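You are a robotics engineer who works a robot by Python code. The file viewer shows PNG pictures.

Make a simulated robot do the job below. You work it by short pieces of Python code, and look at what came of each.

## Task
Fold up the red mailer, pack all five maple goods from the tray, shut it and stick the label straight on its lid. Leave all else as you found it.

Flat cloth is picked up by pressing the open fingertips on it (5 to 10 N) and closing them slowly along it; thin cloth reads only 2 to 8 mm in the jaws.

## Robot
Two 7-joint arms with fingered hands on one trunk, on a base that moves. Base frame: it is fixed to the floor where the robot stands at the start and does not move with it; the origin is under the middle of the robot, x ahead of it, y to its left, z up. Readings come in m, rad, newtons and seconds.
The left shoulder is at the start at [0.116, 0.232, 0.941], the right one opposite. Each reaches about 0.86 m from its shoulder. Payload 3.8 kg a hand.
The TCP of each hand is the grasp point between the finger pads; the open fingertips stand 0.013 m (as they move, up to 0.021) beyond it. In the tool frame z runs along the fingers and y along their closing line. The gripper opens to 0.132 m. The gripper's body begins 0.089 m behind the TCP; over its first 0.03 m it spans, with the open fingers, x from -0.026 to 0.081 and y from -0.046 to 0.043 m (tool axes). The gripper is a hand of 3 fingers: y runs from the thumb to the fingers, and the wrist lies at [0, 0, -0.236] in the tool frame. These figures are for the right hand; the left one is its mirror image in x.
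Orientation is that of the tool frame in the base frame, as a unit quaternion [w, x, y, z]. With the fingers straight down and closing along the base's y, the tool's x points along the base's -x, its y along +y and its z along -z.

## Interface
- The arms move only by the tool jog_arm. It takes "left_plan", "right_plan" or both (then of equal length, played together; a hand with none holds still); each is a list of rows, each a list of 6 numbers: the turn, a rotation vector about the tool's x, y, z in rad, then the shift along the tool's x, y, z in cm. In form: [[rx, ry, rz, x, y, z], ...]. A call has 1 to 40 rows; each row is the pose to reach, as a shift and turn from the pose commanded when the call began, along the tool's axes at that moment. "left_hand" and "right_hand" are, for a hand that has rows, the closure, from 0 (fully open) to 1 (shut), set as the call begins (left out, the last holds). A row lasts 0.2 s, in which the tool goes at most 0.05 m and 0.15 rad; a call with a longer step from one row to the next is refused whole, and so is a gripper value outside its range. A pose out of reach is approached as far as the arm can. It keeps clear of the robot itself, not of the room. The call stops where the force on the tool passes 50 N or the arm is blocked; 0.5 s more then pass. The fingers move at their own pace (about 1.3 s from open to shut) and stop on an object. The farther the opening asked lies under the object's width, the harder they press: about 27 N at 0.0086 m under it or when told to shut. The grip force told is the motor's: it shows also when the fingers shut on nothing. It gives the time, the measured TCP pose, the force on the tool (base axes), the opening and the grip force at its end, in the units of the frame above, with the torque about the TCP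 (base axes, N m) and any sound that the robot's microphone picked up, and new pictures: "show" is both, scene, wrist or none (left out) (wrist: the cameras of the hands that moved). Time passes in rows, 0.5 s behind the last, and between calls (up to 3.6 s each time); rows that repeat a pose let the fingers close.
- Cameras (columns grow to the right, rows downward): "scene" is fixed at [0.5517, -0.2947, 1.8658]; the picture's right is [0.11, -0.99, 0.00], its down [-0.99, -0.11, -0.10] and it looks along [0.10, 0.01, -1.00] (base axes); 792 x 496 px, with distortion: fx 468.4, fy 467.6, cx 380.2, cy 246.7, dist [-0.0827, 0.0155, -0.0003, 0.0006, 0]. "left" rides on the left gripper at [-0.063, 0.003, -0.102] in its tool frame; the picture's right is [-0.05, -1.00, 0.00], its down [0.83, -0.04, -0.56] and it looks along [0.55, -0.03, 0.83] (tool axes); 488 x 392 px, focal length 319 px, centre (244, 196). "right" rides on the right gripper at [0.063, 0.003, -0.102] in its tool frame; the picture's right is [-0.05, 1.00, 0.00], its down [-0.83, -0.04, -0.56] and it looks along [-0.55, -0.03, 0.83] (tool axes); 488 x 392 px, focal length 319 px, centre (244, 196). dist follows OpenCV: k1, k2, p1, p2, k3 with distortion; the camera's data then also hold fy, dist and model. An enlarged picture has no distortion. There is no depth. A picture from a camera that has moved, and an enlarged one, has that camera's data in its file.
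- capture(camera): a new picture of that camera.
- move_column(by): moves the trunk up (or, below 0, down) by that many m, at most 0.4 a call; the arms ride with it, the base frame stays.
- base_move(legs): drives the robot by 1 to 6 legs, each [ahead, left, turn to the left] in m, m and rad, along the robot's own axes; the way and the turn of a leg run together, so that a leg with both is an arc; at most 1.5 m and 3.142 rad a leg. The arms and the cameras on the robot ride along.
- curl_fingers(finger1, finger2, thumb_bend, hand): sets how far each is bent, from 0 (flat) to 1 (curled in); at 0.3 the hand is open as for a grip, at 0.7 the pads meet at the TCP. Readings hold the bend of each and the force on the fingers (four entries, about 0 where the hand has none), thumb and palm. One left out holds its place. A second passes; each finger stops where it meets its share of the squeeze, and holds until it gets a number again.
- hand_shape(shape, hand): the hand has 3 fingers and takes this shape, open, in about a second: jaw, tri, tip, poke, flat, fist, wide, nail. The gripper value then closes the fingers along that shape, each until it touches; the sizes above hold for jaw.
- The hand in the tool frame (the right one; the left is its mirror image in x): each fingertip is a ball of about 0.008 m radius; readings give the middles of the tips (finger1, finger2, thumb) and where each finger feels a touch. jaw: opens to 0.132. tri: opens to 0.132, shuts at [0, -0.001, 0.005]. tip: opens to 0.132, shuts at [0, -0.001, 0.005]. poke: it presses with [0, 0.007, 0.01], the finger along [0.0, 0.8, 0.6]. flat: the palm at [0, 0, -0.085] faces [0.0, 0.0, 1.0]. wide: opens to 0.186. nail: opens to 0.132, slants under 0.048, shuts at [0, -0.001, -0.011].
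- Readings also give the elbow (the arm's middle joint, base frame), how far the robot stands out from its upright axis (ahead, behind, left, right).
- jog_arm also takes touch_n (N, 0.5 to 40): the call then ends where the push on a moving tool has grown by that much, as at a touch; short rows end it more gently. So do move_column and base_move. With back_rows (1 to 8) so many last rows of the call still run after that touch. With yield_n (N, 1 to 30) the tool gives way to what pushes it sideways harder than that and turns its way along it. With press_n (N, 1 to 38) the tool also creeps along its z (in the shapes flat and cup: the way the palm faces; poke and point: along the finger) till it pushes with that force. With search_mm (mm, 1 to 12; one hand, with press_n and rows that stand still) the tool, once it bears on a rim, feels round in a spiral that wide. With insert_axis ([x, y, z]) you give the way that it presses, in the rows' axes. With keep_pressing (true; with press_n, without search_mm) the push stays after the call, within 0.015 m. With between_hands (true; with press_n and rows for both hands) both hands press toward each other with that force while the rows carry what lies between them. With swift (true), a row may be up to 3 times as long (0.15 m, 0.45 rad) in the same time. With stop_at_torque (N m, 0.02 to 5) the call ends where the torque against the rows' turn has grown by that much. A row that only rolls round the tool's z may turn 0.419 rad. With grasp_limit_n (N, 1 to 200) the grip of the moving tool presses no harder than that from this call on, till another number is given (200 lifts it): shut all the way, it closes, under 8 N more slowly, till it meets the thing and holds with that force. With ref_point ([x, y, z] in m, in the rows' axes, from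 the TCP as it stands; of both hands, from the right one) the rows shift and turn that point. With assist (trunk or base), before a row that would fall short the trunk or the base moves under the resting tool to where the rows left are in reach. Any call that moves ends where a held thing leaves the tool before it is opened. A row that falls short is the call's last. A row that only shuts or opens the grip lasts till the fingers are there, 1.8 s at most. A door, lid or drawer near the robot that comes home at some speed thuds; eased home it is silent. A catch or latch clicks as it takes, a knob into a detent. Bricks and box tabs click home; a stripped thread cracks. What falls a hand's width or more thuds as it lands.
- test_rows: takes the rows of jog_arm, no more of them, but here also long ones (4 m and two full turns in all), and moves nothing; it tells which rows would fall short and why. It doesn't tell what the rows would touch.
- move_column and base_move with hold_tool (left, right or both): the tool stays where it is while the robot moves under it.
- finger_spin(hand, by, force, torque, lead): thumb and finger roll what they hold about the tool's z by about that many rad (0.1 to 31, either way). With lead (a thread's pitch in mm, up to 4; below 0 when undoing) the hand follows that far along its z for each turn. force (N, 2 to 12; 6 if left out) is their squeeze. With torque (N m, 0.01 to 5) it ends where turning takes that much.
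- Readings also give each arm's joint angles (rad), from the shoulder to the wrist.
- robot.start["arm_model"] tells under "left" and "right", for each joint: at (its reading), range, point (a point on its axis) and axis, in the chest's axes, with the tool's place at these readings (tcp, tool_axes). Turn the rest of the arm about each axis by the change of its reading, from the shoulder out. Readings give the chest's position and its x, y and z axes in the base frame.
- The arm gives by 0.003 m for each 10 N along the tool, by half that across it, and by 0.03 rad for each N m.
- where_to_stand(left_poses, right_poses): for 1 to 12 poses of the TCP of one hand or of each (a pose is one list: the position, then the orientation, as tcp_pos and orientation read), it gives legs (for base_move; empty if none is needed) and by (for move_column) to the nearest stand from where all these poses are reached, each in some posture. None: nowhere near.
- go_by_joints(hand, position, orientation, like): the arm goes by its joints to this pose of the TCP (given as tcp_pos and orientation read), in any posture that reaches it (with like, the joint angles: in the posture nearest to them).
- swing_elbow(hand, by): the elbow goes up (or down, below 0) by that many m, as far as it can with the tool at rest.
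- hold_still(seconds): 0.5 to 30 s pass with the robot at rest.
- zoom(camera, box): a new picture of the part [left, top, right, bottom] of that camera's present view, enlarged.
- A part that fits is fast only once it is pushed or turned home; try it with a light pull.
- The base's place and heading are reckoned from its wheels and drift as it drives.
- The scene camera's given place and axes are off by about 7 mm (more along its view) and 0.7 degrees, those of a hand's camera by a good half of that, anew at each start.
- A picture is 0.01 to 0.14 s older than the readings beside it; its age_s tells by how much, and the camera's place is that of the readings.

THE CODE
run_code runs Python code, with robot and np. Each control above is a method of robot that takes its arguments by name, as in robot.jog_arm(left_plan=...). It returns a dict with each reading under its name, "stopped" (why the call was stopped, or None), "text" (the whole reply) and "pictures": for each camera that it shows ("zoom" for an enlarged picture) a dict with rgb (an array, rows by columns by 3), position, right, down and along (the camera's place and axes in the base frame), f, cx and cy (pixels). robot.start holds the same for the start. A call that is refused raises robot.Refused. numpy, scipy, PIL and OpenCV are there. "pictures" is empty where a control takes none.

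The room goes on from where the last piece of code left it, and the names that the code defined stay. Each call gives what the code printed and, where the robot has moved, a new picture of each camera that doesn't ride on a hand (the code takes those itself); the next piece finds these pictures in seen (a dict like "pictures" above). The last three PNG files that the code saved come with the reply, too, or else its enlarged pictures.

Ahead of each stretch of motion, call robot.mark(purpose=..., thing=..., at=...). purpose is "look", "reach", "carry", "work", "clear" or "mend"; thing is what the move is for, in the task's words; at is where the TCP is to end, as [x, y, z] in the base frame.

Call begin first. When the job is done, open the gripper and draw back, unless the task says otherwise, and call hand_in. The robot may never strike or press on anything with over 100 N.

Request:
begin()

```text
The code runs in /workdir/runs/start0.
time_s: 0.0
left_tcp_pos: [0.5063, -0.0001, 0.9586]
left_orientation: [0.0, -0.001, 1.0, -0.001]
left_ft_force: [-0.3, 0.0, -0.5]
left_torque: [0.0, 0.0, -0.03]
left_grip_width: 0.1319
left_grip_force: 0.1
left_shape: jaw
left_bend: [0.3, 0.3, 0.3]
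left_finger forces: [0.0, 0.1, 0.0, 0.1, 0.0, 0.1]
left_fingertips: [[-0.0112, 0.0736, 0.0052], [0.0118, 0.0738, 0.0042], [0.0005, -0.0741, 0.0043]]
left_joint angles: [2.515, 0.693, -1.056, 1.349, -1.288, 2.011, -0.243]
left_elbow: [0.4127, 0.2506, 1.0572]
right_tcp_pos: [0.3033, -0.3185, 1.0375]
right_orientation: [0.001, 0.001, 1.0, 0.001]
right_ft_force: [-0.5, 0.5, -0.8]
right_torque: [-0.02, 0.0, -0.01]
right_grip_width: 0.132
right_grip_force: 0.0
right_shape: jaw
right_bend: [0.3, 0.3, 0.3]
right_finger forces: [0.0, 0.0, 0.0, 0.0, 0.0, 0.0]
right_fingertips: [[0.0113, 0.0737, 0.0051], [-0.0121, 0.0741, 0.0042], [0.0003, -0.0749, 0.003]]
right_joint angles: [1.157, 2.314, 0.293, 1.883, 2.545, -2.011, -0.787]
right_elbow: [0.1086, -0.485, 1.1243]
trunk travel left (down, up): [-0.225, 0.257]
robot x, y, heading: [0.0023, 0.0014, -0.001]
stands out: [0.594, 0.301, 0.324, 0.568]
chest position: [0.0701, 0.0, 0.9319]
chest axes: [[0.8015, 0.0, -0.598], [0.0, 1.0, 0.0], [0.598, 0.0, 0.8015]]
at 0 s; pictures: scene
```

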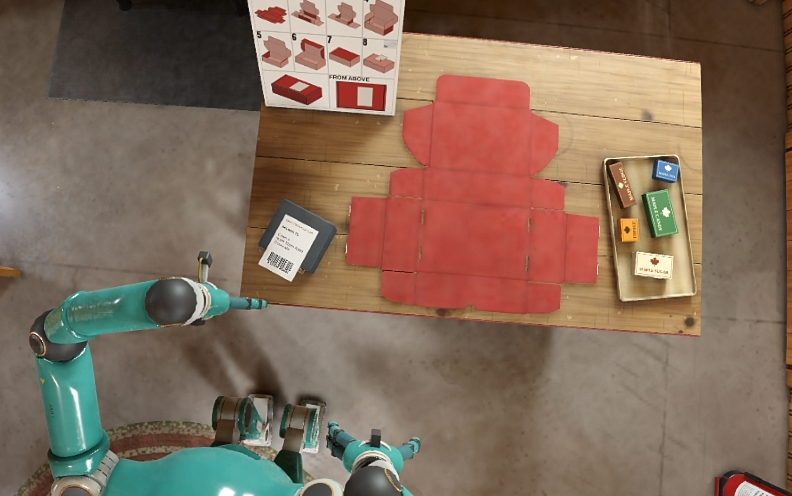

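```python
from PIL import Image
print(robot.start.keys())
print(robot.start['arm_model'])
p=robot.start['pictures']['scene']
print({k:v for k,v in p.items() if k!='rgb'})
def save(im,name):
    Image.fromarray(np.asarray(im).astype(np.uint8)).save(name)
r=robot.zoom(camera='scene',box=[235,0,415,120]); save(r['pictures']['zoom']['rgb'],'a.png')
print({k:v for k,v in r['pictures']['zoom'].items() if k!='rgb'}, r['pictures']['zoom']['rgb'].shape)
r=robot.zoom(camera='scene',box=[330,60,620,330]); save(r['pictures']['zoom']['rgb'],'b.png')
r=robot.zoom(camera='scene',box=[580,140,720,310]); save(r['pictures']['zoom']['rgb'],'c.png')
```

```text
dict_keys(['stopped', 'text', 'time_s', 'left_tcp_pos', 'left_orientation', 'left_ft_force', 'left_torque', 'left_grip_width', 'left_grip_force', 'left_shape', 'left_bend', 'left_finger forces', 'left_fingertips', 'left_joint angles', 'left_elbow', 'right_tcp_pos', 'right_orientation', 'right_ft_force', 'right_torque', 'right_grip_width', 'right_grip_force', 'right_shape', 'right_bend', 'right_finger forces', 'right_fingertips', 'right_joint angles', 'right_elbow', 'trunk travel left (down, up)', 'robot x, y, heading', 'stands out', 'chest position', 'chest axes', 'pictures', 'arm_model'])
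{'left': {'at': [2.51572, 0.6929, -1.05592, 1.34896, -1.28753, 2.00992, -0.24243], 'range': [[-1.15192, 2.96706], [-0.40143, 2.56563], [-2.56563, 2.56563], [0.03491, 2.51327], [-2.86234, 2.86234], [-2.00713, 2.00713], [-3.00197, 3.00197]], 'point': [[0.02, 0.1739, 0.0], [0.032, 0.232, 0.0353], [0.0843, 0.246, 0.1154], [0.2004, 0.251, 0.3111], [0.2098, 0.1776, 0.3779], [0.1936, -0.0002, 0.4732], [0.2265, -0.0002, 0.4292]], 'axis': [[0.0, -0.9553, -0.2955], [-0.8104, -0.1731, 0.5597], [-0.5412, -0.1446, -0.8284], [0.8158, -0.3291, -0.4756], [0.0798, 0.8785, -0.471], [0.778, 0.2405, 0.5804], [-0.598, 0.0001, 0.8015]], 'slides': [False, False, False, False, False, False, False], 'tcp': [0.3349, -0.0002, 0.2838], 'tool_axes': [[-0.8015, -0.0004, -0.598], [-0.0003, 1.0, -0.0003], [0.598, -0.0001, -0.8015]]}, 'right': {'at': [1.15698, 2.31448, 0.29304, 1.88321, 2.54382, -2.0101, -0.78714], 'range': [[-1.15192, 2.96706], [-0.40143, 2.56563], [-2.56563, 2.56563], [0.03491, 2.51327], [-2.86234, 2.86234], [-2.00713, 2.00713], [-3.00197, 3.00197]], 'point': [[0.02, -0.1739, 0.0], [0.0387, -0.2393, 0.0117], [0.0007, -0.3178, 0.0534], [-0.0837, -0.489, 0.1775], [-0.0687, -0.4473, 0.2669], [-0.0162, -0.3182, 0.4135], [0.0167, -0.3182, 0.3695]], 'axis': [[0.0, -0.9553, 0.2955], [-0.4021, -0.2706, -0.8747], [-0.393, -0.8119, 0.4318], [-0.9079, 0.4171, -0.042], [0.2597, 0.6382, 0.7247], [0.5652, -0.709, 0.4218], [0.5982, 0.0002, -0.8013]], 'slides': [False, False, False, False, False, False, False], 'tcp': [0.1252, -0.3181, 0.2241], 'tool_axes': [[-0.8013, 0.0008, -0.5982], [0.0006, 1.0, 0.0007], [0.5982, 0.0002, -0.8013]]}}
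{'position': array([ 0.5517, -0.2947,  1.8658]), 'right': array([ 0.1116, -0.9938,  0.    ]), 'down': array([-0.9891, -0.1111, -0.0964]), 'along': array([ 0.0958,  0.0108, -0.9953]), 'f': 468.4, 'cx': 380.2, 'cy': 246.7, 'fy': 467.6, 'dist': array([-0.0827,  0.0155, -0.0003,  0.0006,  0.    ]), 'model': 'radial', 'age_s': 0.113}
{'position': array([ 0.5517, -0.2947,  1.8658]), 'right': array([ 0.1116, -0.9938,  0.    ]), 'down': array([-0.9891, -0.1111, -0.0964]), 'along': array([ 0.0958,  0.0108, -0.9953]), 'f': 1834.3, 'cx': 619.9, 'cy': 998.0, 'age_s': 0.113} (498, 792, 3)
at 0 s; pictures: a.png, b.png, c.png
```

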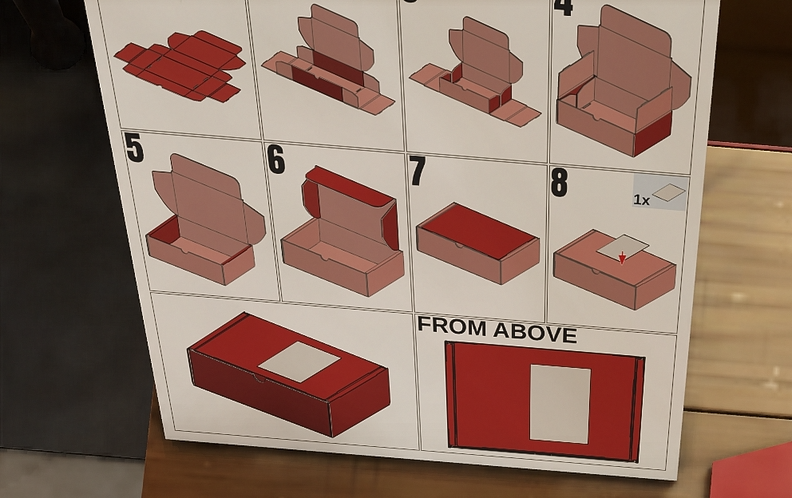

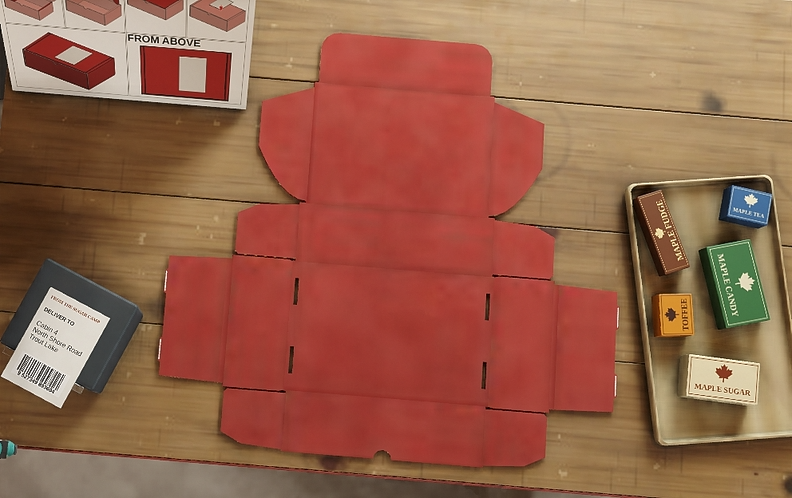

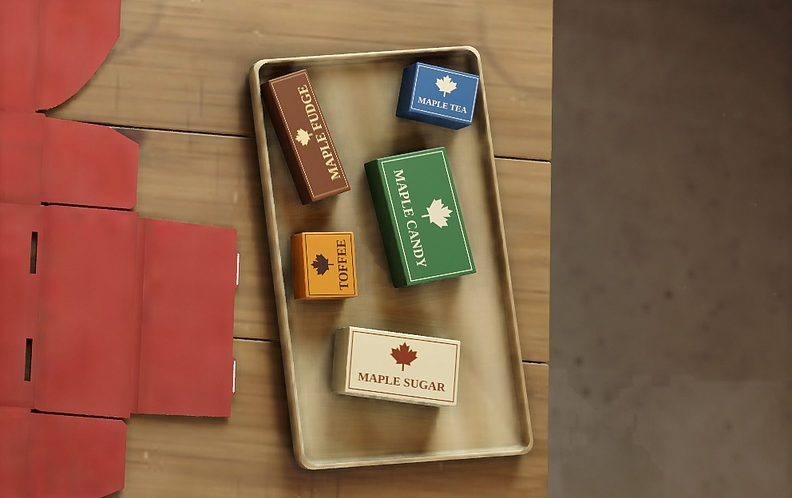

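```python
def zoom(cam,box,name=None):
    r=robot.zoom(camera=cam,box=list(box)); z=r['pictures']['zoom']
    if name: save(z['rgb'],name)
    return z
zoom('scene',[280,0,410,45],'a.png')
zoom('scene',[252,25,332,80],'b.png')
zoom('scene',[322,30,402,115],'c.png')
```

```text
at 0 s; pictures: a.png, b.png, c.png
```

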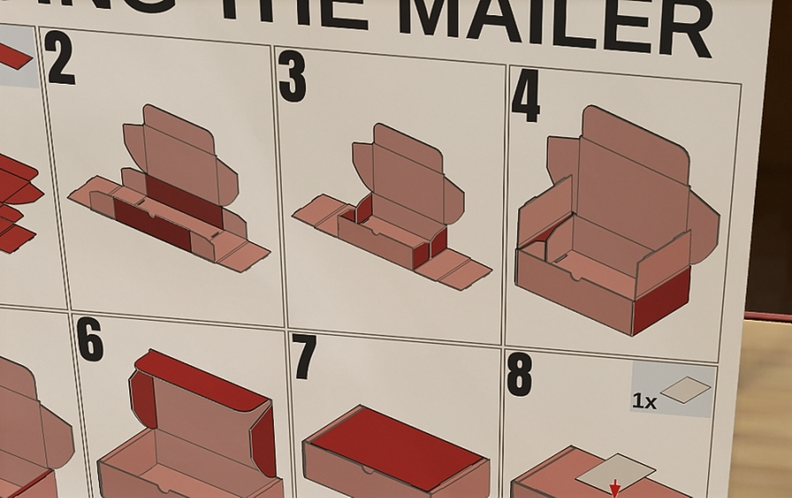

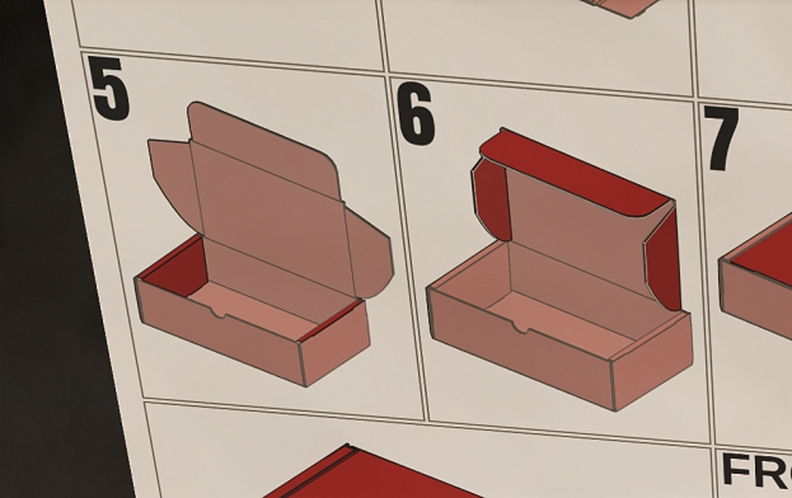

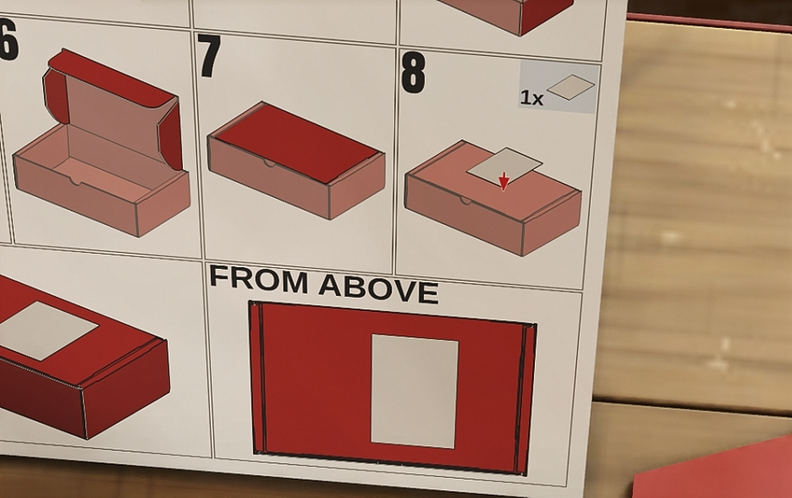

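```python
zoom('scene',[245,190,355,290],'a.png')
for c,n in (('left','b.png'),('right','c.png')):
    r=robot.capture(camera=c); save(r['pictures'][c]['rgb'],n); print({k:v for k,v in r['pictures'][c].items() if k!='rgb'})
```

```text
{'position': array([0.571 , 0.0035, 1.0603]), 'right': array([ 5.250e-02, -9.986e-01,  3.000e-04]), 'down': array([-0.8303, -0.0434,  0.5556]), 'along': array([-0.5548, -0.0294, -0.8314]), 'f': 318.7, 'cx': 244.0, 'cy': 196.0, 'age_s': 0.097}
{'position': array([ 0.2406, -0.3149,  1.1389]), 'right': array([5.200e-02, 9.986e-01, 4.000e-04]), 'down': array([ 0.8304, -0.0434,  0.5554]), 'along': array([ 0.5547, -0.0285, -0.8316]), 'f': 318.7, 'cx': 244.0, 'cy': 196.0, 'age_s': 0.099}
at 0 s; pictures: a.png, b.png, c.png
```

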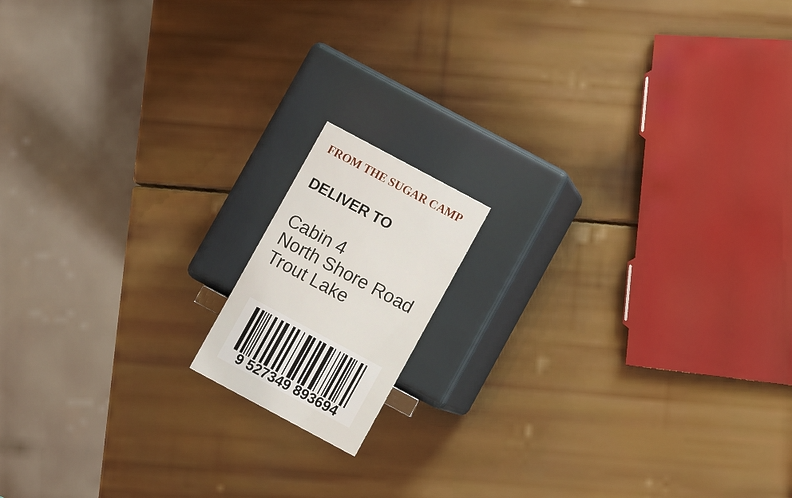

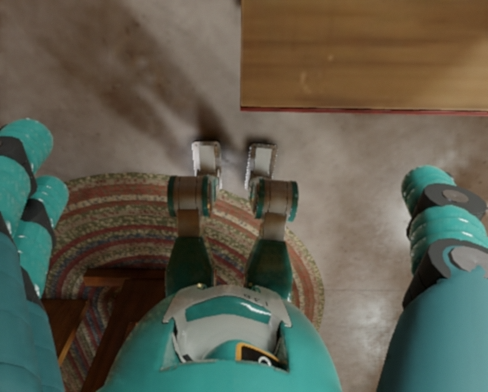

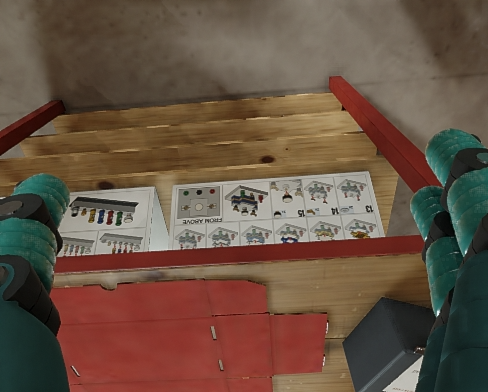

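```python
import cv2
from scipy.spatial.transform import Rotation as Rot
def ray(c,uv):
    u,v=uv
    if 'dist' in c and c['dist'] is not None:
        K=np.array([[c['f'],0,c['cx']],[0,c['fy'],c['cy']],[0,0,1]])
        x,y=cv2.undistortPoints(np.array([[[u,v]]],float),K,np.array(c['dist'],float))[0,0]
    else:
        x=(u-c['cx'])/c['f']; y=(v-c['cy'])/c.get('fy',c['f'])
    d=x*np.array(c['right'])+y*np.array(c['down'])+np.array(c['along'])
    return np.array(c['position']),d/np.linalg.norm(d)
def onz(c,uv,z):
    o,d=ray(c,uv); return o+d*(z-o[2])/d[2]
def proj(c,P):
    P=np.atleast_2d(P)-np.array(c['position'])
    x=P@c['right']/(P@c['along']); y=P@c['down']/(P@c['along'])
    if 'dist' in c and c['dist'] is not None:
        k1,k2,p1,p2,k3=c['dist']; r2=x*x+y*y; g=1+k1*r2+k2*r2*r2+k3*r2**3
        x,y=x*g+2*p1*x*y+p2*(r2+2*x*x), y*g+p1*(r2+2*y*y)+2*p2*x*y
    return np.c_[c['cx']+c['f']*x,c['cy']+c.get('fy',c['f'])*y]
def tri(*obs):
    A=np.zeros((3,3));b=np.zeros(3);R=[]
    for c,uv in obs:
        o,d=ray(c,uv); M=np.eye(3)-np.outer(d,d); A+=M;b+=M@o;R.append((M,o))
    P=np.linalg.solve(A,b)
    return P,[round(float(np.linalg.norm(M@(P-o))),4) for M,o in R]
np.set_printoptions(precision=4,suppress=True,linewidth=150)
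zR1=zoom('right',[170,262,350,392],'a.png')
zR2=zoom('right',[40,262,220,392],'b.png')
zS1=zoom('scene',[335,190,485,320],'c.png')
```

```text
at 0 s; pictures: a.png, b.png, c.png
```

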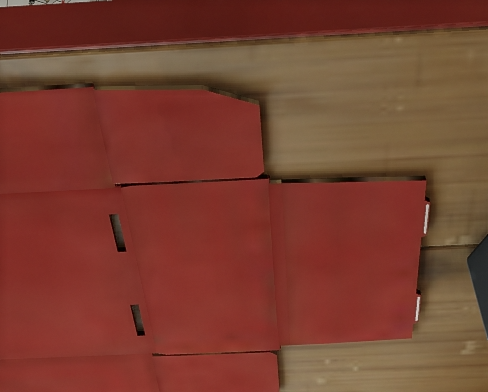

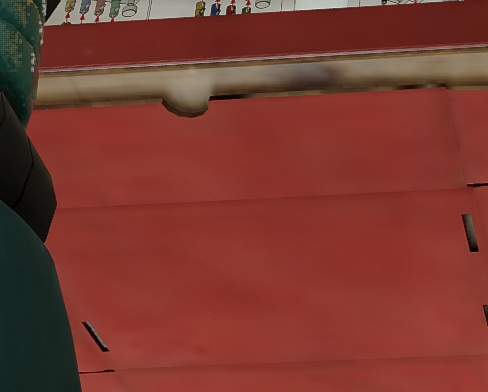

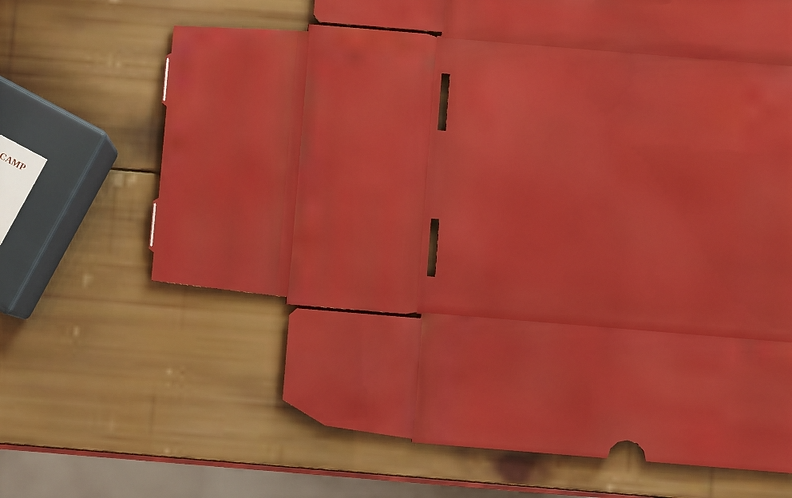

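```python
pairs={'slot near':((117.5,233),(433,247)),'slot far':((137,320),(444,101)),'inner near corner':((427,178),(152,280)),'inner far corner':((411,338),(174,27)),
'ear corner':((260,102),(283,400)),'ear corner2':((208,88),(327,426)),'outer near':((269,178),(287,304)),'base corner':((118,185),(421,315)),'front wall corner':((93,86),(412,441)),'base far corner':((153,354),(441,35))}
for k,(a,b) in pairs.items(): print(k,*tri((zR1,a),(zS1,b)))
print('notch',*tri((zR2,(186,116)),(zS1,(627,441))))
S0=robot.start['pictures']['scene']
L0=robot.capture(camera='left')['pictures']['left']
print(tri((S0,(240.5,301.5)),(L0,(241,107))))
zS2=zoom('scene',[470,190,620,325],'a.png')
zS3=zoom('scene',[385,65,575,215],'b.png')
```

```text
slot near [ 0.6389 -0.3736  0.879 ] [0.0042, 0.0042]
slot far [ 0.7212 -0.3712  0.8791] [0.0042, 0.0042]
inner near corner [ 0.6046 -0.2203  0.8771] [0.004, 0.004]
inner far corner [ 0.747  -0.2164  0.8799] [0.0044, 0.0044]
ear corner [ 0.5462 -0.3001  0.8772] [0.004, 0.004]
ear corner2 [ 0.5346 -0.3243  0.8784] [0.0026, 0.0026]
outer near [ 0.5991 -0.2965  0.8784] [0.0041, 0.0041]
base corner [ 0.6008 -0.3701  0.8784] [0.0034, 0.0034]
front wall corner [ 0.5311 -0.3731  0.8782] [0.0041, 0.0041]
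base far corner [ 0.7584 -0.3655  0.8792] [0.004, 0.004]
notch [ 0.5431 -0.4906  0.8801] [0.0047, 0.0047]
(array([0.4984, 0.0037, 0.8462]), [0.003, 0.003])
at 0 s; pictures: a.png, b.png
```

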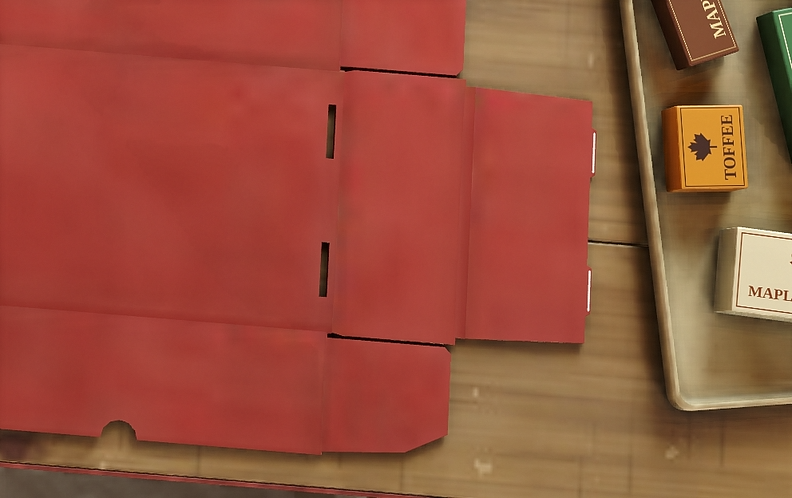

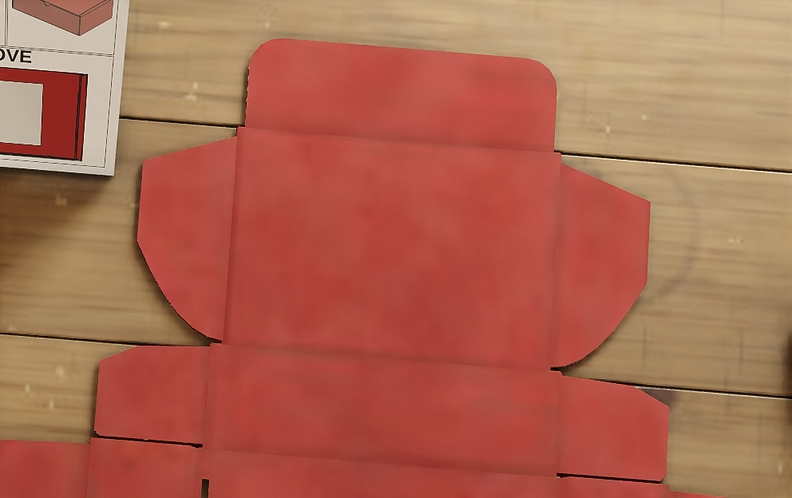

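```python
Z=0.878
pts={'L inner near':(zS1,(152,280)),'L inner far':(zS1,(174,27)),'L inner hinge near':(zS1,(280,295)),'L outer near':(zS1,(287,304)),'L outer far':(zS1,(310,25)),
'L base near':(zS1,(418,315)),'L base far':(zS1,(438,35)),'L slot near':(zS1,(433,247)),'L slot far':(zS1,(444,101)),'L front top':(zS1,(412,441)),'L ear a':(zS1,(283,400)),'L ear b':(zS1,(327,426)),'L ear c':(zS1,(290,315)),
'notch':(zS1,(627,441)),
'R inner near':(zS2,(583,343)),'R inner far':(zS2,(592,101)),'R inner hinge near':(zS2,(465,339)),'R outer near':(zS2,(455,345)),'R outer far':(zS2,(466,79)),
'R base near':(zS2,(331,335)),'R base far':(zS2,(343,69)),'R slot near':(zS2,(324,269)),'R slot far':(zS2,(331,131)),'R front top':(zS2,(322,454)),'R ear a':(zS2,(447,436)),'R ear b':(zS2,(406,452)),
'back top L':(zS3,(211,344)),'back top R':(zS3,(561,372)),'lid hinge L':(zS3,(223,344)),'lid hinge R':(zS3,(551,369)),'lid front L':(zS3,(238,127)),'lid front R':(zS3,(560,153)),
'tuck L':(zS3,(247,127)),'tuck R':(zS3,(554,151)),'tuck tip L':(zS3,(275,38)),'tuck tip R':(zS3,(530,57)),
'dust L a':(zS3,(143,160)),'dust L b':(zS3,(137,240)),'dust L c':(zS3,(236,137)),'dust R a':(zS3,(650,202)),'dust R b':(zS3,(647,280)),'dust R c':(zS3,(561,163)),
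'bear L':(zS3,(99,365)),'bear L2':(zS3,(95,432)),'bear R':(zS3,(669,406)),'bear R2':(zS3,(666,478)),
'table FL':(S0,(240.5,301.5)),'table FR':(S0,(701,334)),'table BR':(S0,(701,63)),'table B':(S0,(405,35)),'table edge':(zS1,(400,464)),'table edge2':(zS2,(200,477)),
'card FL':(S0,(264,106)),'card FR':(S0,(395,115)),'tray a':(S0,(604,157)),'tray b':(S0,(620,301)),'tray c':(S0,(696,296)),'tray d':(S0,(681,154))}
for k,(c,uv) in pts.items(): print(k,onz(c,uv,Z)[:2])
```

```text
L inner near [ 0.6038 -0.2164]
L inner far [ 0.7467 -0.2118]
L inner hinge near [ 0.6035 -0.288 ]
L outer near [ 0.5989 -0.2924]
L outer far [ 0.7564 -0.2878]
L base near [ 0.601  -0.3651]
L base far [ 0.7587 -0.3599]
L slot near [ 0.6395 -0.3695]
L slot far [ 0.7218 -0.3671]
L front top [ 0.5317 -0.3691]
L ear a [ 0.5461 -0.2961]
L ear b [ 0.5346 -0.3217]
L ear c [ 0.5931 -0.2947]
notch [ 0.5449 -0.4866]
R inner near [ 0.6201 -0.7518]
R inner far [ 0.7634 -0.7476]
R inner hinge near [ 0.6147 -0.6831]
R outer near [ 0.6106 -0.6776]
R outer far [ 0.7682 -0.6724]
R base near [ 0.6083 -0.6051]
R base far [ 0.7661 -0.5995]
R slot near [ 0.6463 -0.5979]
R slot far [ 0.7283 -0.5954]
R front top [ 0.539  -0.6055]
R ear a [ 0.5574 -0.6769]
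R ear b [ 0.5456 -0.6539]
back top L [ 0.8291 -0.3606]
back top R [ 0.8362 -0.5952]
lid hinge L [ 0.83   -0.3686]
lid hinge R [ 0.8375 -0.5884]
lid front L [ 0.981  -0.3634]
lid front R [ 0.9872 -0.5824]
tuck L [ 0.9817 -0.3695]
tuck R [ 0.9882 -0.5783]
tuck tip L [ 1.0466 -0.3822]
tuck tip R [ 1.0526 -0.5566]
dust L a [ 0.9508 -0.3017]
dust L b [ 0.8948 -0.3036]
dust L c [ 0.9739 -0.3628]
dust R a [ 0.9598 -0.6457]
dust R b [ 0.9056 -0.6477]
dust R c [ 0.9803 -0.5837]
bear L [ 0.8064 -0.2876]
bear L2 [ 0.7609 -0.2899]
bear R [ 0.8212 -0.6687]
bear R2 [ 0.7724 -0.6703]
table FL [ 0.4979 -0.0035]
table FR [ 0.535  -0.9954]
table BR [ 1.1556 -0.9751]
table B [ 1.1304 -0.2858]
table edge [ 0.5185 -0.3638]
table edge2 [ 0.5179 -0.5363]
card FL [0.9292 0.0064]
card FR [ 0.9392 -0.2837]
tray a [ 0.8997 -0.7522]
tray b [ 0.5877 -0.8073]
tray c [ 0.616  -0.9789]
tray d [ 0.9296 -0.9304]
at 0 s; pictures: none, as the robot has not moved
```

```python
a=zoom('right',[0,150,100,240])['rgb']; b=zoom('right',[398,115,488,240])['rgb']
save(np.hstack([a,b]),'a.png')
a=zoom('left',[0,110,100,240])['rgb']; b=zoom('left',[390,150,488,240])['rgb']
c=zoom('scene',[200,275,280,325])['rgb']; d=zoom('scene',[315,405,435,480])['rgb']
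save(np.vstack([c,d]),'b.png')
a=zoom('right',[230,270,300,326])['rgb']; b=zoom('right',[275,300,345,356])['rgb']
save(np.hstack([a,b]),'c.png')
```

```text
at 0 s; pictures: a.png, b.png, c.png
```

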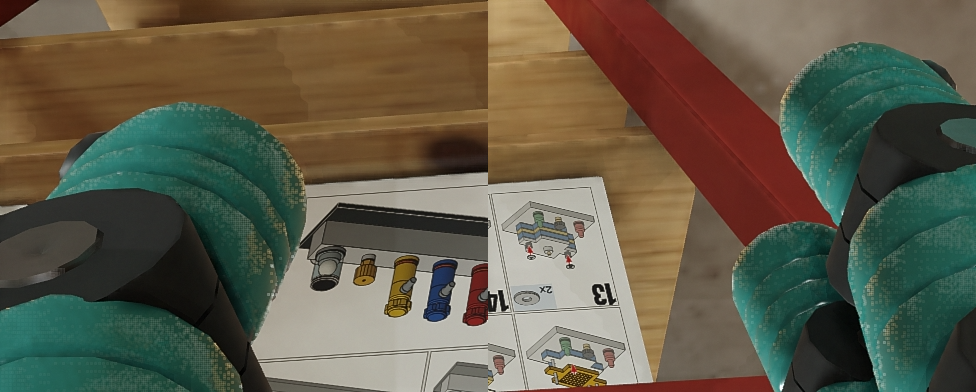

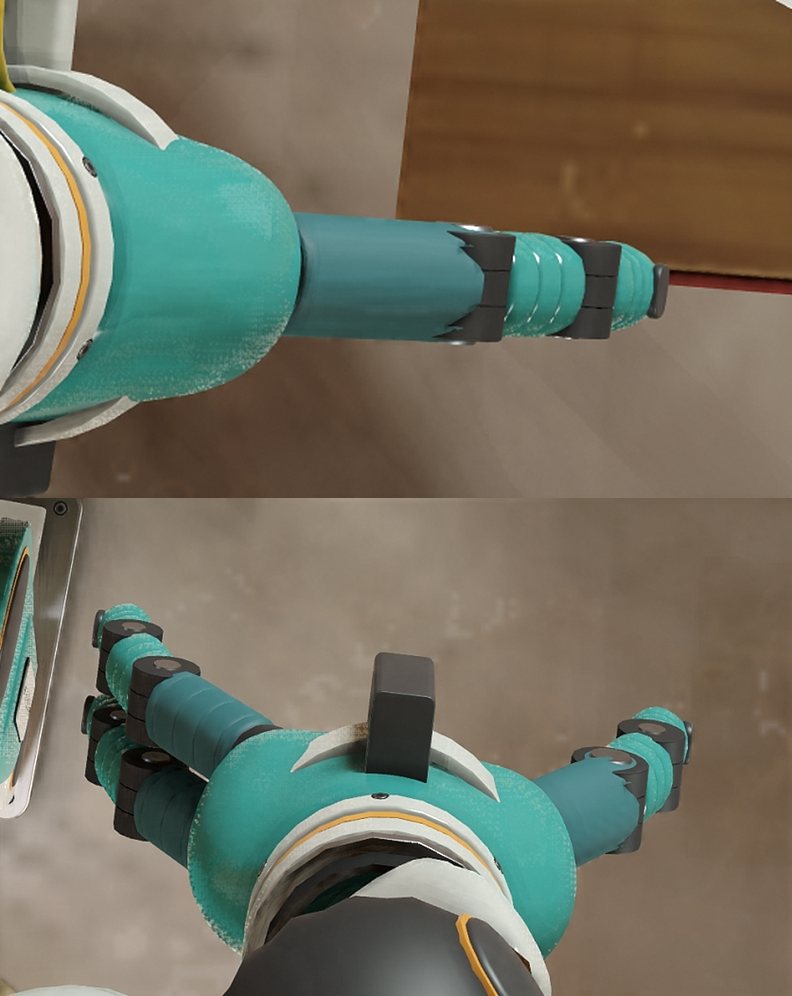

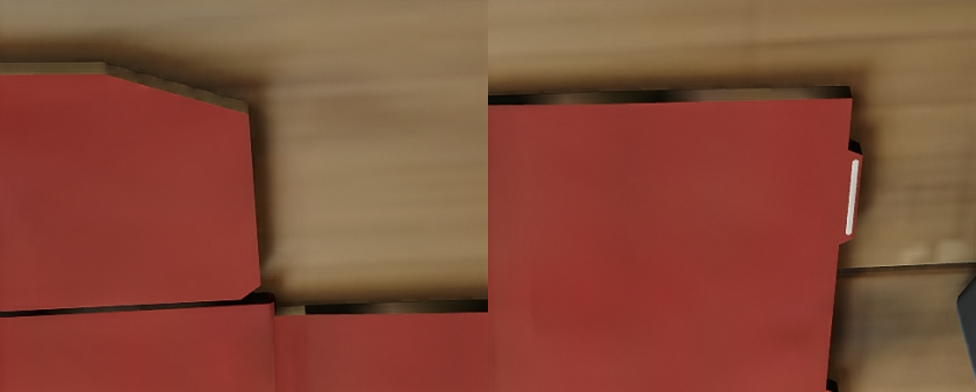

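```python
from scipy.optimize import least_squares
AM=robot.start['arm_model']
def q2R(q): return Rot.from_quat([q[1],q[2],q[3],q[0]]).as_matrix()
def R2q(R):
    x,y,z,w=Rot.from_matrix(R).as_quat(); return [float(w),float(x),float(y),float(z)]
def unit(v): v=np.array(v,float); return v/np.linalg.norm(v)
def Rzy(z,y):
    z=unit(z); y=np.array(y,float); y=unit(y-z*(y@z)); return np.c_[np.cross(y,z),y,z]
def rv(v): return Rot.from_rotvec(np.array(v,float)).as_matrix()
def fk(h,q,chest=None):
    m=AM[h]; R=np.eye(3); t=np.zeros(3); P=[]
    for i in range(7):
        p=np.array(m['point'][i]); a=unit(m['axis'][i]); P.append(R@p+t)
        Ri=rv(a*(q[i]-m['at'][i])); t=R@(p-Ri@p)+t; R=R@Ri
    pos=R@np.array(m['tcp'])+t; Rt=R@np.array(m['tool_axes']).T; P=np.array(P)
    if chest is not None:
        cp,cR=chest; return cR@pos+cp,cR@Rt,P@cR.T+cp
    return pos,Rt,P
def chest_of(s): return np.array(s['chest position']),np.array(s['chest axes']).T
s=robot.start
for h in ('left','right'):
    p,R,P=fk(h,s[h+'_joint angles'],chest_of(s)); print(h,p,R2q(R)); print(P)
    p,R,P=fk(h,np.zeros(7)); print('zero',p); print(R); print(P)
def pose(p,R): return [float(x) for x in p]+R2q(R)
Rd=Rzy([0,0,-1],[0,1,0]); Ru=Rzy([0,0,-1],[0,-1,0])
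r=robot.where_to_stand(left_poses=[pose([0.68,-0.45,0.89],Rd),pose([0.68,-0.22,0.89],Ru),pose([0.85,-0.3,0.89],Ru)],right_poses=[pose([0.68,-0.52,0.89],Rd),pose([0.88,-0.9,0.9],Rd),pose([0.55,-0.5,0.89],Rd),pose([0.9,-0.65,0.89],Rd)])
print(r['text'])
```

```text
left [0.5083 0.0002 0.9588] [-0.00025803793136013677, -0.0001479379972781976, 0.999999758885597, 0.0006275026076787993]
[[ 0.0861  0.1739  0.9199]
 [ 0.1169  0.232   0.941 ]
 [ 0.2067  0.246   0.9739]
 [ 0.4168  0.2511  1.0612]
 [ 0.4644  0.1777  1.1091]
 [ 0.5085 -0.0001  1.1951]
 [ 0.5085 -0.0001  1.1401]]
zero [ 0.02    0.243  -0.8563]
[[-0.      1.      0.    ]
 [ 1.      0.     -0.    ]
 [-0.      0.0001 -1.    ]]
[[ 0.02    0.1739  0.    ]
 [ 0.02    0.2429 -0.    ]
 [ 0.02    0.243  -0.0967]
 [ 0.0496  0.243  -0.3224]
 [ 0.02    0.2429 -0.4176]
 [ 0.02    0.243  -0.62  ]
 [ 0.02    0.2429 -0.6749]]
right [ 0.3042 -0.3181  1.0366] [-0.0005835545595169013, 0.00019571113356043308, 0.9999997110643806, 0.00044613045569126905]
[[ 0.0861 -0.1739  0.9199]
 [ 0.1081 -0.2393  0.9181]
 [ 0.1026 -0.3178  0.9743]
 [ 0.1092 -0.4891  1.1241]
 [ 0.1747 -0.4474  1.1868]
 [ 0.3045 -0.3184  1.273 ]
 [ 0.3044 -0.3183  1.2181]]
zero [ 0.0201 -0.2428 -0.8563]
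[[-0.0001  1.     -0.    ]
 [ 1.      0.      0.0001]
 [ 0.0001 -0.     -1.    ]]
[[ 0.02   -0.1739  0.    ]
 [ 0.0201 -0.2429 -0.    ]
 [ 0.02   -0.2429 -0.0967]
 [ 0.0496 -0.2429 -0.3224]
 [ 0.02   -0.2429 -0.4177]
 [ 0.02   -0.2429 -0.62  ]
 [ 0.02   -0.2429 -0.6749]]
legs: None
by: None
at 0 s; pictures: scene
```

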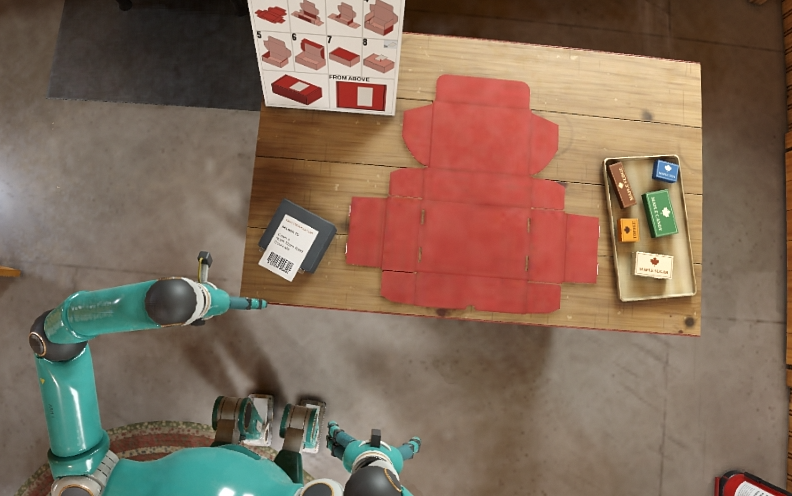

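```python
def wts(L=None,R=None):
    kw={}
    if L: kw['left_poses']=[pose(*a) for a in L]
    if R: kw['right_poses']=[pose(*a) for a in R]
    r=robot.where_to_stand(**kw); return r['legs'],r['by']
print(wts(L=[([0.68,-0.45,0.89],Rd)],R=[([0.68,-0.52,0.89],Rd)]))
print(wts(L=[([0.68,-0.45,0.89],Rd),([0.68,-0.22,0.89],Ru)],R=[([0.68,-0.52,0.89],Rd),([0.68,-0.76,0.89],Rd)]))
print(wts(L=[([0.68,-0.45,0.89],Rd),([0.68,-0.22,0.89],Ru)],R=[([0.68,-0.52,0.89],Rd),([0.8,-0.76,0.89],Rd)]))
print(wts(R=[([0.68,-0.52,0.89],Rd),([0.88,-0.9,0.9],Rd)]))
print(wts(R=[([0.95,-0.5,0.89],Rd)]))
print(wts(R=[([1.05,-0.5,0.89],Rd)]))
print(wts(R=[([0.68,-0.5,1.3],Rd)]))
```

```text
([[0.225, -0.375, 0.0]], 0.0)
([[0.225, -0.375, 0.0]], 0.0)
([[0.225, -0.375, 0.0]], 0.1)
([[0.225, -0.6, 0.0], [0.0, 0.0, 0.524]], 0.1)
([[0.225, -0.375, 0.0], [0.0, 0.0, 1.047]], 0.1)
([[0.225, -0.375, 0.0], [0.0, 0.0, 1.047]], 0.1)
([[0.225, -0.3, 0.0], [0.0, 0.0, 0.524]], 0.2)
at 0 s; pictures: scene
```

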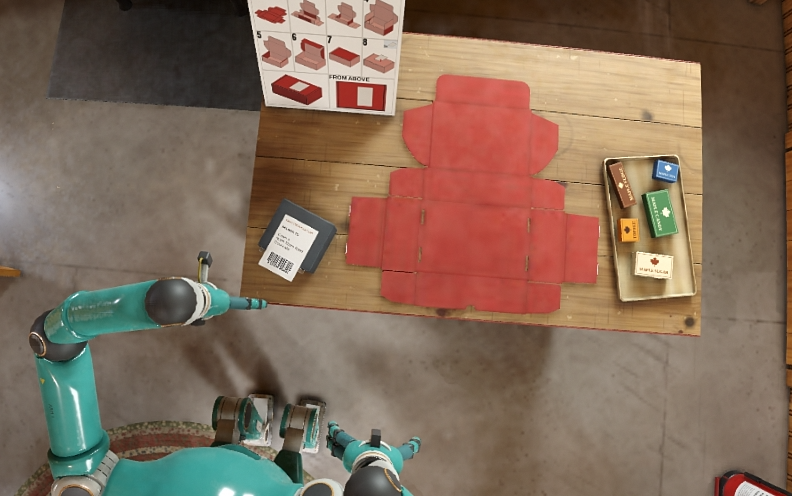

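```python
robot.mark(purpose='reach',thing='red mailer',at=[0.62,-0.45,1.0])
r=robot.move_column(by=0.2); print(r['text']); S=r
```

```text
time_s: 3.6
left_tcp_pos: [0.5066, -0.0011, 1.1584]
left_orientation: [-0.001, -0.001, 1.0, -0.001]
left_ft_force: [0.2, -0.4, 0.8]
left_torque: [-0.01, 0.01, 0.0]
left_grip_width: 0.1319
left_grip_force: 0.1
left_shape: jaw
left_bend: [0.3, 0.3, 0.3]
left_finger forces: [0.0, 0.1, 0.0, 0.0, 0.0, 0.1]
left_fingertips: [[-0.0112, 0.0736, 0.0052], [0.0118, 0.0738, 0.0042], [0.0005, -0.0741, 0.0043]]
left_joint angles: [2.253, 0.578, -1.073, 1.117, -1.344, 1.986, -0.438]
left_elbow: [0.367, 0.2305, 1.2695]
right_tcp_pos: [0.3035, -0.3173, 1.235]
right_orientation: [0.0, 0.001, 1.0, 0.001]
right_ft_force: [-0.7, 0.7, -0.6]
right_torque: [-0.01, 0.01, 0.01]
right_grip_width: 0.132
right_grip_force: 0.1
right_shape: jaw
right_bend: [0.3, 0.3, 0.3]
right_finger forces: [0.0, 0.0, 0.0, 0.0, 0.0, 0.1]
right_fingertips: [[0.0113, 0.0737, 0.0051], [-0.0121, 0.0741, 0.0042], [0.0003, -0.0749, 0.003]]
right_joint angles: [0.534, 2.328, 0.485, 1.766, 2.492, -1.92, -0.915]
right_elbow: [0.0755, -0.4656, 1.3484]
trunk travel left (down, up): [-0.425, 0.057]
robot x, y, heading: [0.0023, 0.0014, -0.001]
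stands out: [0.595, 0.28, 0.309, 0.549]
chest position: [0.0236, 0.0004, 1.1262]
chest axes: [[0.9383, 0.0, -0.3457], [0.0, 1.0, 0.0], [0.3457, 0.0, 0.9383]]
at 4 s; pictures: scene
```

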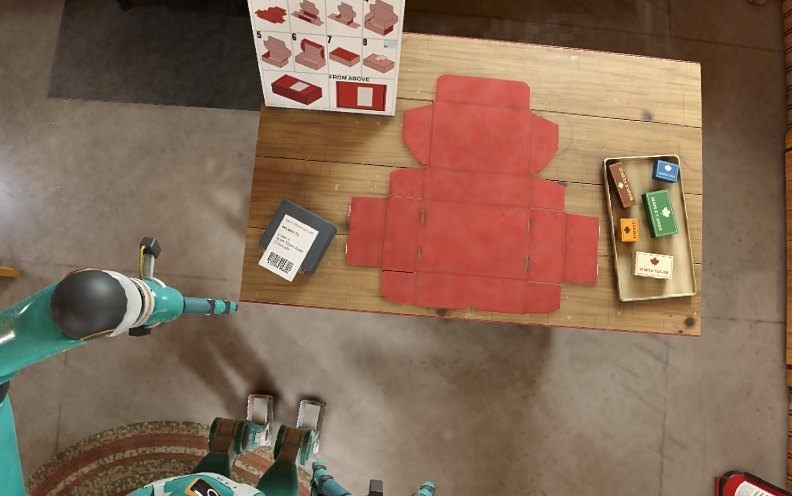

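```python
def cap(c,name=None):
    p=robot.capture(camera=c)['pictures'][c]
    if name: save(p['rgb'],name)
    return p
L1=cap('left','a.png'); R1=cap('right','b.png'); S1=cap('scene')
zoom('scene',[170,380,370,496],'c.png')
```

```text
at 4 s; pictures: a.png, b.png, c.png
```

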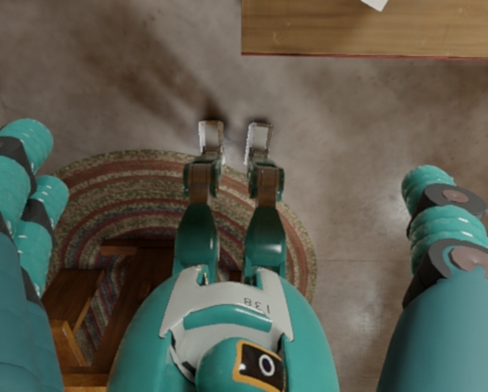

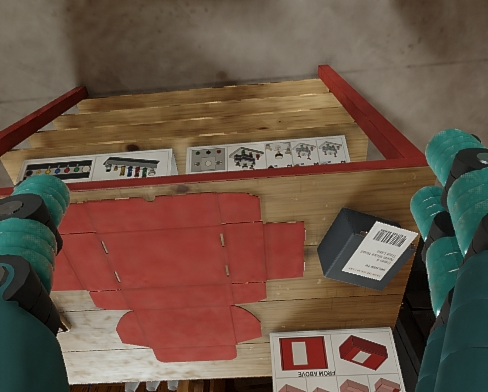

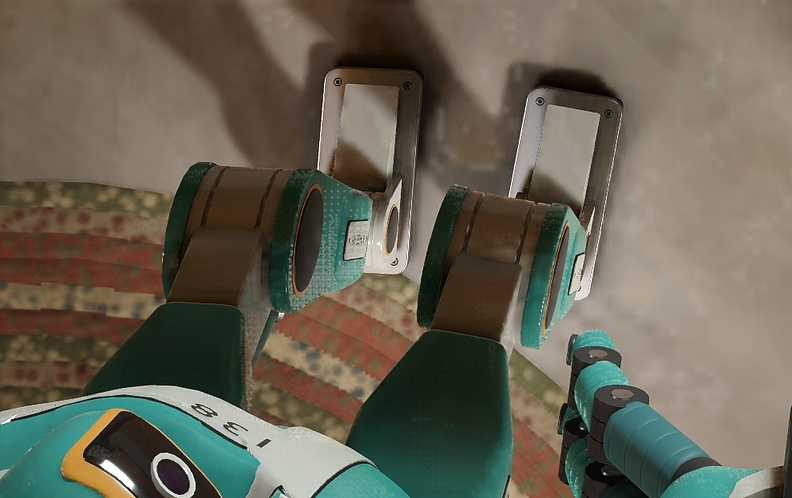

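```python
print('corner',tri((L0,(241,107)),(L1,(241.5,54)),(R1,(426,168)),(S0,(240.5,301.5))))
print('corner L only',tri((L0,(241,107)),(L1,(241.5,54))))
print('knee',tri((L1,(203,163)),(S1,(233,420))))
print('toe',tri((L1,(211,121)),(S1,(262,395))))
print('leg foot',onz(R1,(323,66),0),onz(R1,(82,87),0))
zR3=zoom('right',[310,190,430,300],'a.png'); zS4=zoom('scene',[245,190,355,290])
zR4=zoom('right',[150,180,320,316],'b.png')
zR5=zoom('right',[100,270,280,392],'c.png')
```

```text
corner (array([ 0.5057, -0.0029,  0.8608]), [0.0048, 0.0079, 0.0202, 0.0096])
corner L only (array([0.4975, 0.0028, 0.8364]), [0.0011, 0.0011])
knee (array([0.1096, 0.1089, 0.4054]), [0.004, 0.004])
toe (array([0.1043, 0.1144, 0.0346]), [0.0006, 0.0006])
leg foot [ 0.5271 -0.0169  0.    ] [ 0.5565 -0.9989  0.    ]
at 4 s; pictures: a.png, b.png, c.png
```

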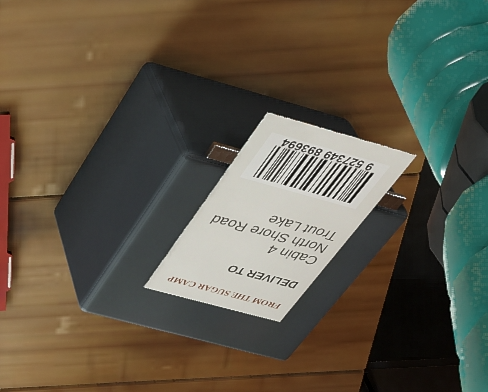

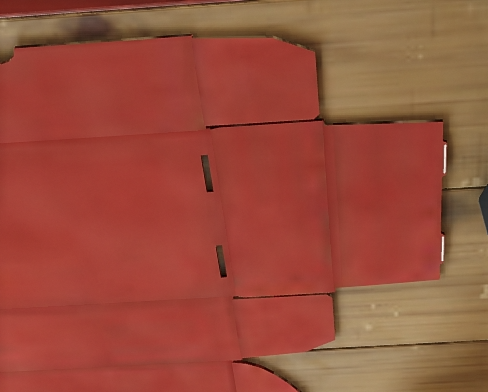

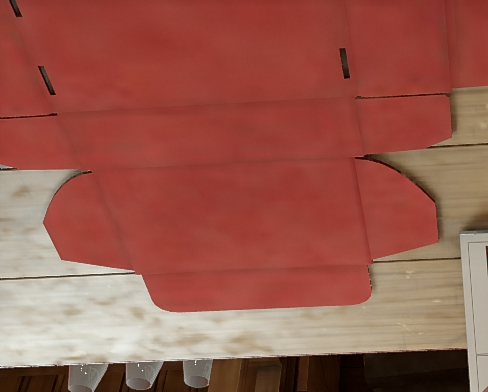

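```python
lab={'TL':((281,322),(327,122)),'TR':((144,288),(490,208)),'BR':((267,113),(355,456)),'BL':((417,156),(190,368))}
for k,(a,b) in lab.items(): print(k,*tri((zR3,a),(zS4,b)))
print('stand corner',tri((zR3,(55,210)),(zS4,(582,200))))
prs={'slot near':((207.5,173.5),(117.5,233),(433,247)),'slot far':((221.5,261),(137,320),(444,101)),'inner near':((443,122),(427,181),(152,280)),'inner far':((440,279),(411,338),(174,27)),'ear':((316,52),(260,104),(283,400))}
for k,(a,b,c) in prs.items(): print(k,'RR',*tri((zR4,a),(zR1,b)),' RS',*tri((zR4,a),(zS1,c)))
```

```text
TL [ 0.6834 -0.0961  0.9559] [0.0037, 0.0037]
TR [ 0.6562 -0.1654  0.9557] [0.0041, 0.0041]
BR [ 0.5533 -0.1244  0.9535] [0.0041, 0.0041]
BL [ 0.5806 -0.0548  0.9541] [0.0037, 0.0037]
stand corner (array([ 0.6721, -0.1933,  0.8832]), [0.0038, 0.0038])
slot near RR [ 0.6515 -0.3794  0.8708] [0.0004, 0.0004]  RS [ 0.6385 -0.3729  0.8857] [0.004, 0.004]
slot far RR [ 0.7346 -0.3767  0.8719] [0.0004, 0.0004]  RS [ 0.7202 -0.3705  0.8855] [0.004, 0.004]
inner near RR [ 0.6147 -0.2224  0.8719] [0.0002, 0.0002]  RS [ 0.6041 -0.221   0.8846] [0.0041, 0.0041]
inner far RR [ 0.761  -0.2178  0.8728] [0.0004, 0.0004]  RS [ 0.7455 -0.2164  0.8864] [0.0039, 0.0039]
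ear RR [ 0.5582 -0.3035  0.8682] [0.0002, 0.0002]  RS [ 0.5463 -0.2998  0.8857] [0.0038, 0.0038]
at 4 s; pictures: none, as the robot has not moved
```

```python
zS5=zoom('scene',[170,380,370,496]); zL=zoom('left',[130,230,340,392],'a.png')
print('138',tri((L1,(257,303)),(zS5,(230,422))))
print('eye',tri((L1,(267,365)),(zS5,(168,472))))
for uv in [(235,267),(190,272),(280,272),(235,320)]:
    o,d=ray(L1,uv); print(uv,o,d)
```

```text
138 (array([ 0.1455, -0.0371,  0.9316]), [0.0012, 0.0012])
eye (array([ 0.1706, -0.0442,  1.0444]), [0.0011, 0.0011])
(235, 267) [0.5706 0.004  1.2598] [-0.724  -0.0083 -0.6898]
(190, 272) [0.5706 0.004  1.2598] [-0.7315  0.1265 -0.67  ]
(280, 272) [0.5706 0.004  1.2598] [-0.7231 -0.1453 -0.6753]
(235, 320) [0.5706 0.004  1.2598] [-0.8198 -0.0146 -0.5724]
at 4 s; pictures: a.png
```

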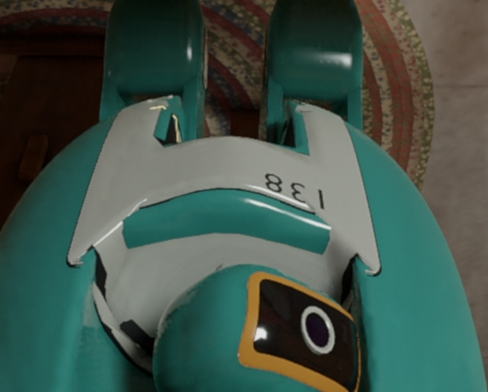

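```python
robot.mark(purpose='reach',thing='red mailer',at=[0.766,-0.485,1.158])
r=robot.base_move(legs=[[0.258,-0.486,0.0]]); print(r['text']); S=r
L2=cap('left','a.png'); R2=cap('right','b.png'); S2=cap('scene')
```

```text
time_s: 8.4
left_tcp_pos: [0.764, -0.4879, 1.1585]
left_orientation: [-0.001, 0.008, 1.0, 0.0]
left_ft_force: [0.3, 0.1, 0.2]
left_torque: [0.01, -0.03, -0.01]
left_grip_width: 0.1319
left_grip_force: 0.1
left_shape: jaw
left_bend: [0.3, 0.3, 0.3]
left_finger forces: [0.1, 0.1, 0.0, 0.0, 0.0, 0.1]
left_fingertips: [[-0.0112, 0.0736, 0.0052], [0.0118, 0.0738, 0.0042], [0.0005, -0.0741, 0.0043]]
left_joint angles: [2.253, 0.579, -1.073, 1.121, -1.342, 1.988, -0.436]
left_elbow: [0.6296, -0.2576, 1.2688]
right_tcp_pos: [0.5546, -0.8016, 1.2367]
right_orientation: [-0.001, 0.007, 1.0, 0.0]
right_ft_force: [0.4, 0.4, -0.3]
right_torque: [0.0, -0.01, -0.01]
right_grip_width: 0.132
right_grip_force: 0.0
right_shape: jaw
right_bend: [0.3, 0.3, 0.3]
right_finger forces: [0.1, 0.0, 0.0, 0.0, 0.0, 0.0]
right_fingertips: [[0.0113, 0.0737, 0.0051], [-0.0121, 0.0741, 0.0042], [0.0003, -0.0749, 0.003]]
right_joint angles: [0.536, 2.33, 0.485, 1.765, 2.492, -1.922, -0.915]
right_elbow: [0.3305, -0.9495, 1.3489]
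trunk travel left (down, up): [-0.424, 0.058]
robot x, y, heading: [0.2605, -0.4801, -0.018]
stands out: [0.594, 0.28, 0.31, 0.549]
chest position: [0.2809, -0.4806, 1.127]
chest axes: [[0.9382, -0.0143, -0.3457], [0.0151, 0.9999, -0.0003], [0.3457, -0.0049, 0.9383]]
at 8 s; pictures: scene, a.png, b.png
```

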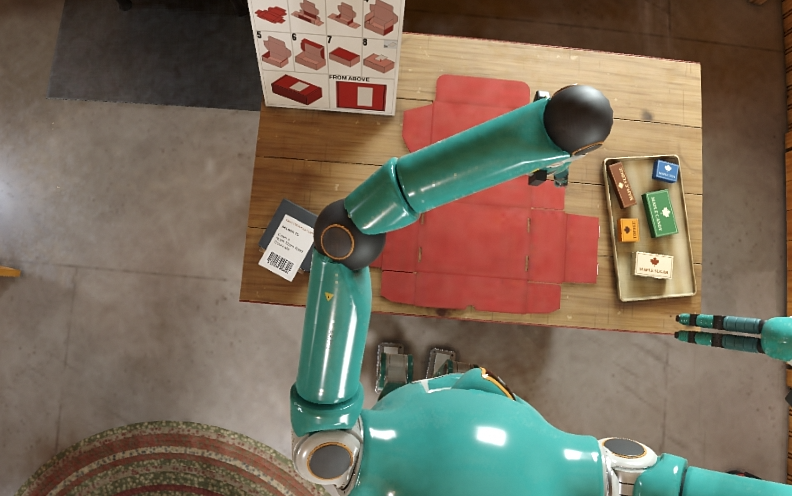

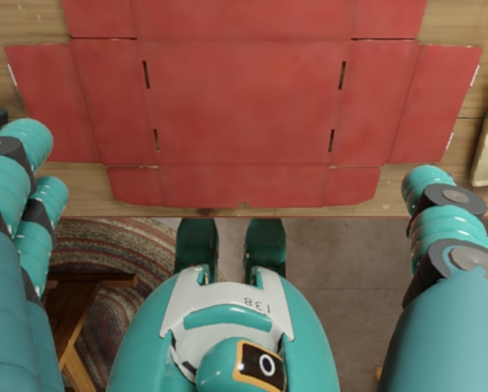

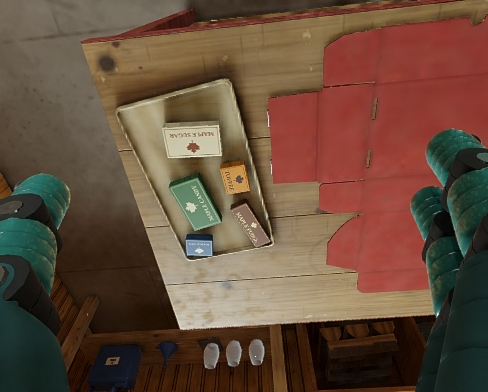

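```python
zL1=zoom('left',[0,20,200,215],'a.png'); zL2=zoom('left',[288,20,488,215],'b.png'); zR6=zoom('right',[255,20,455,230],'c.png')
```

```text
at 8 s; pictures: a.png, b.png, c.png
```

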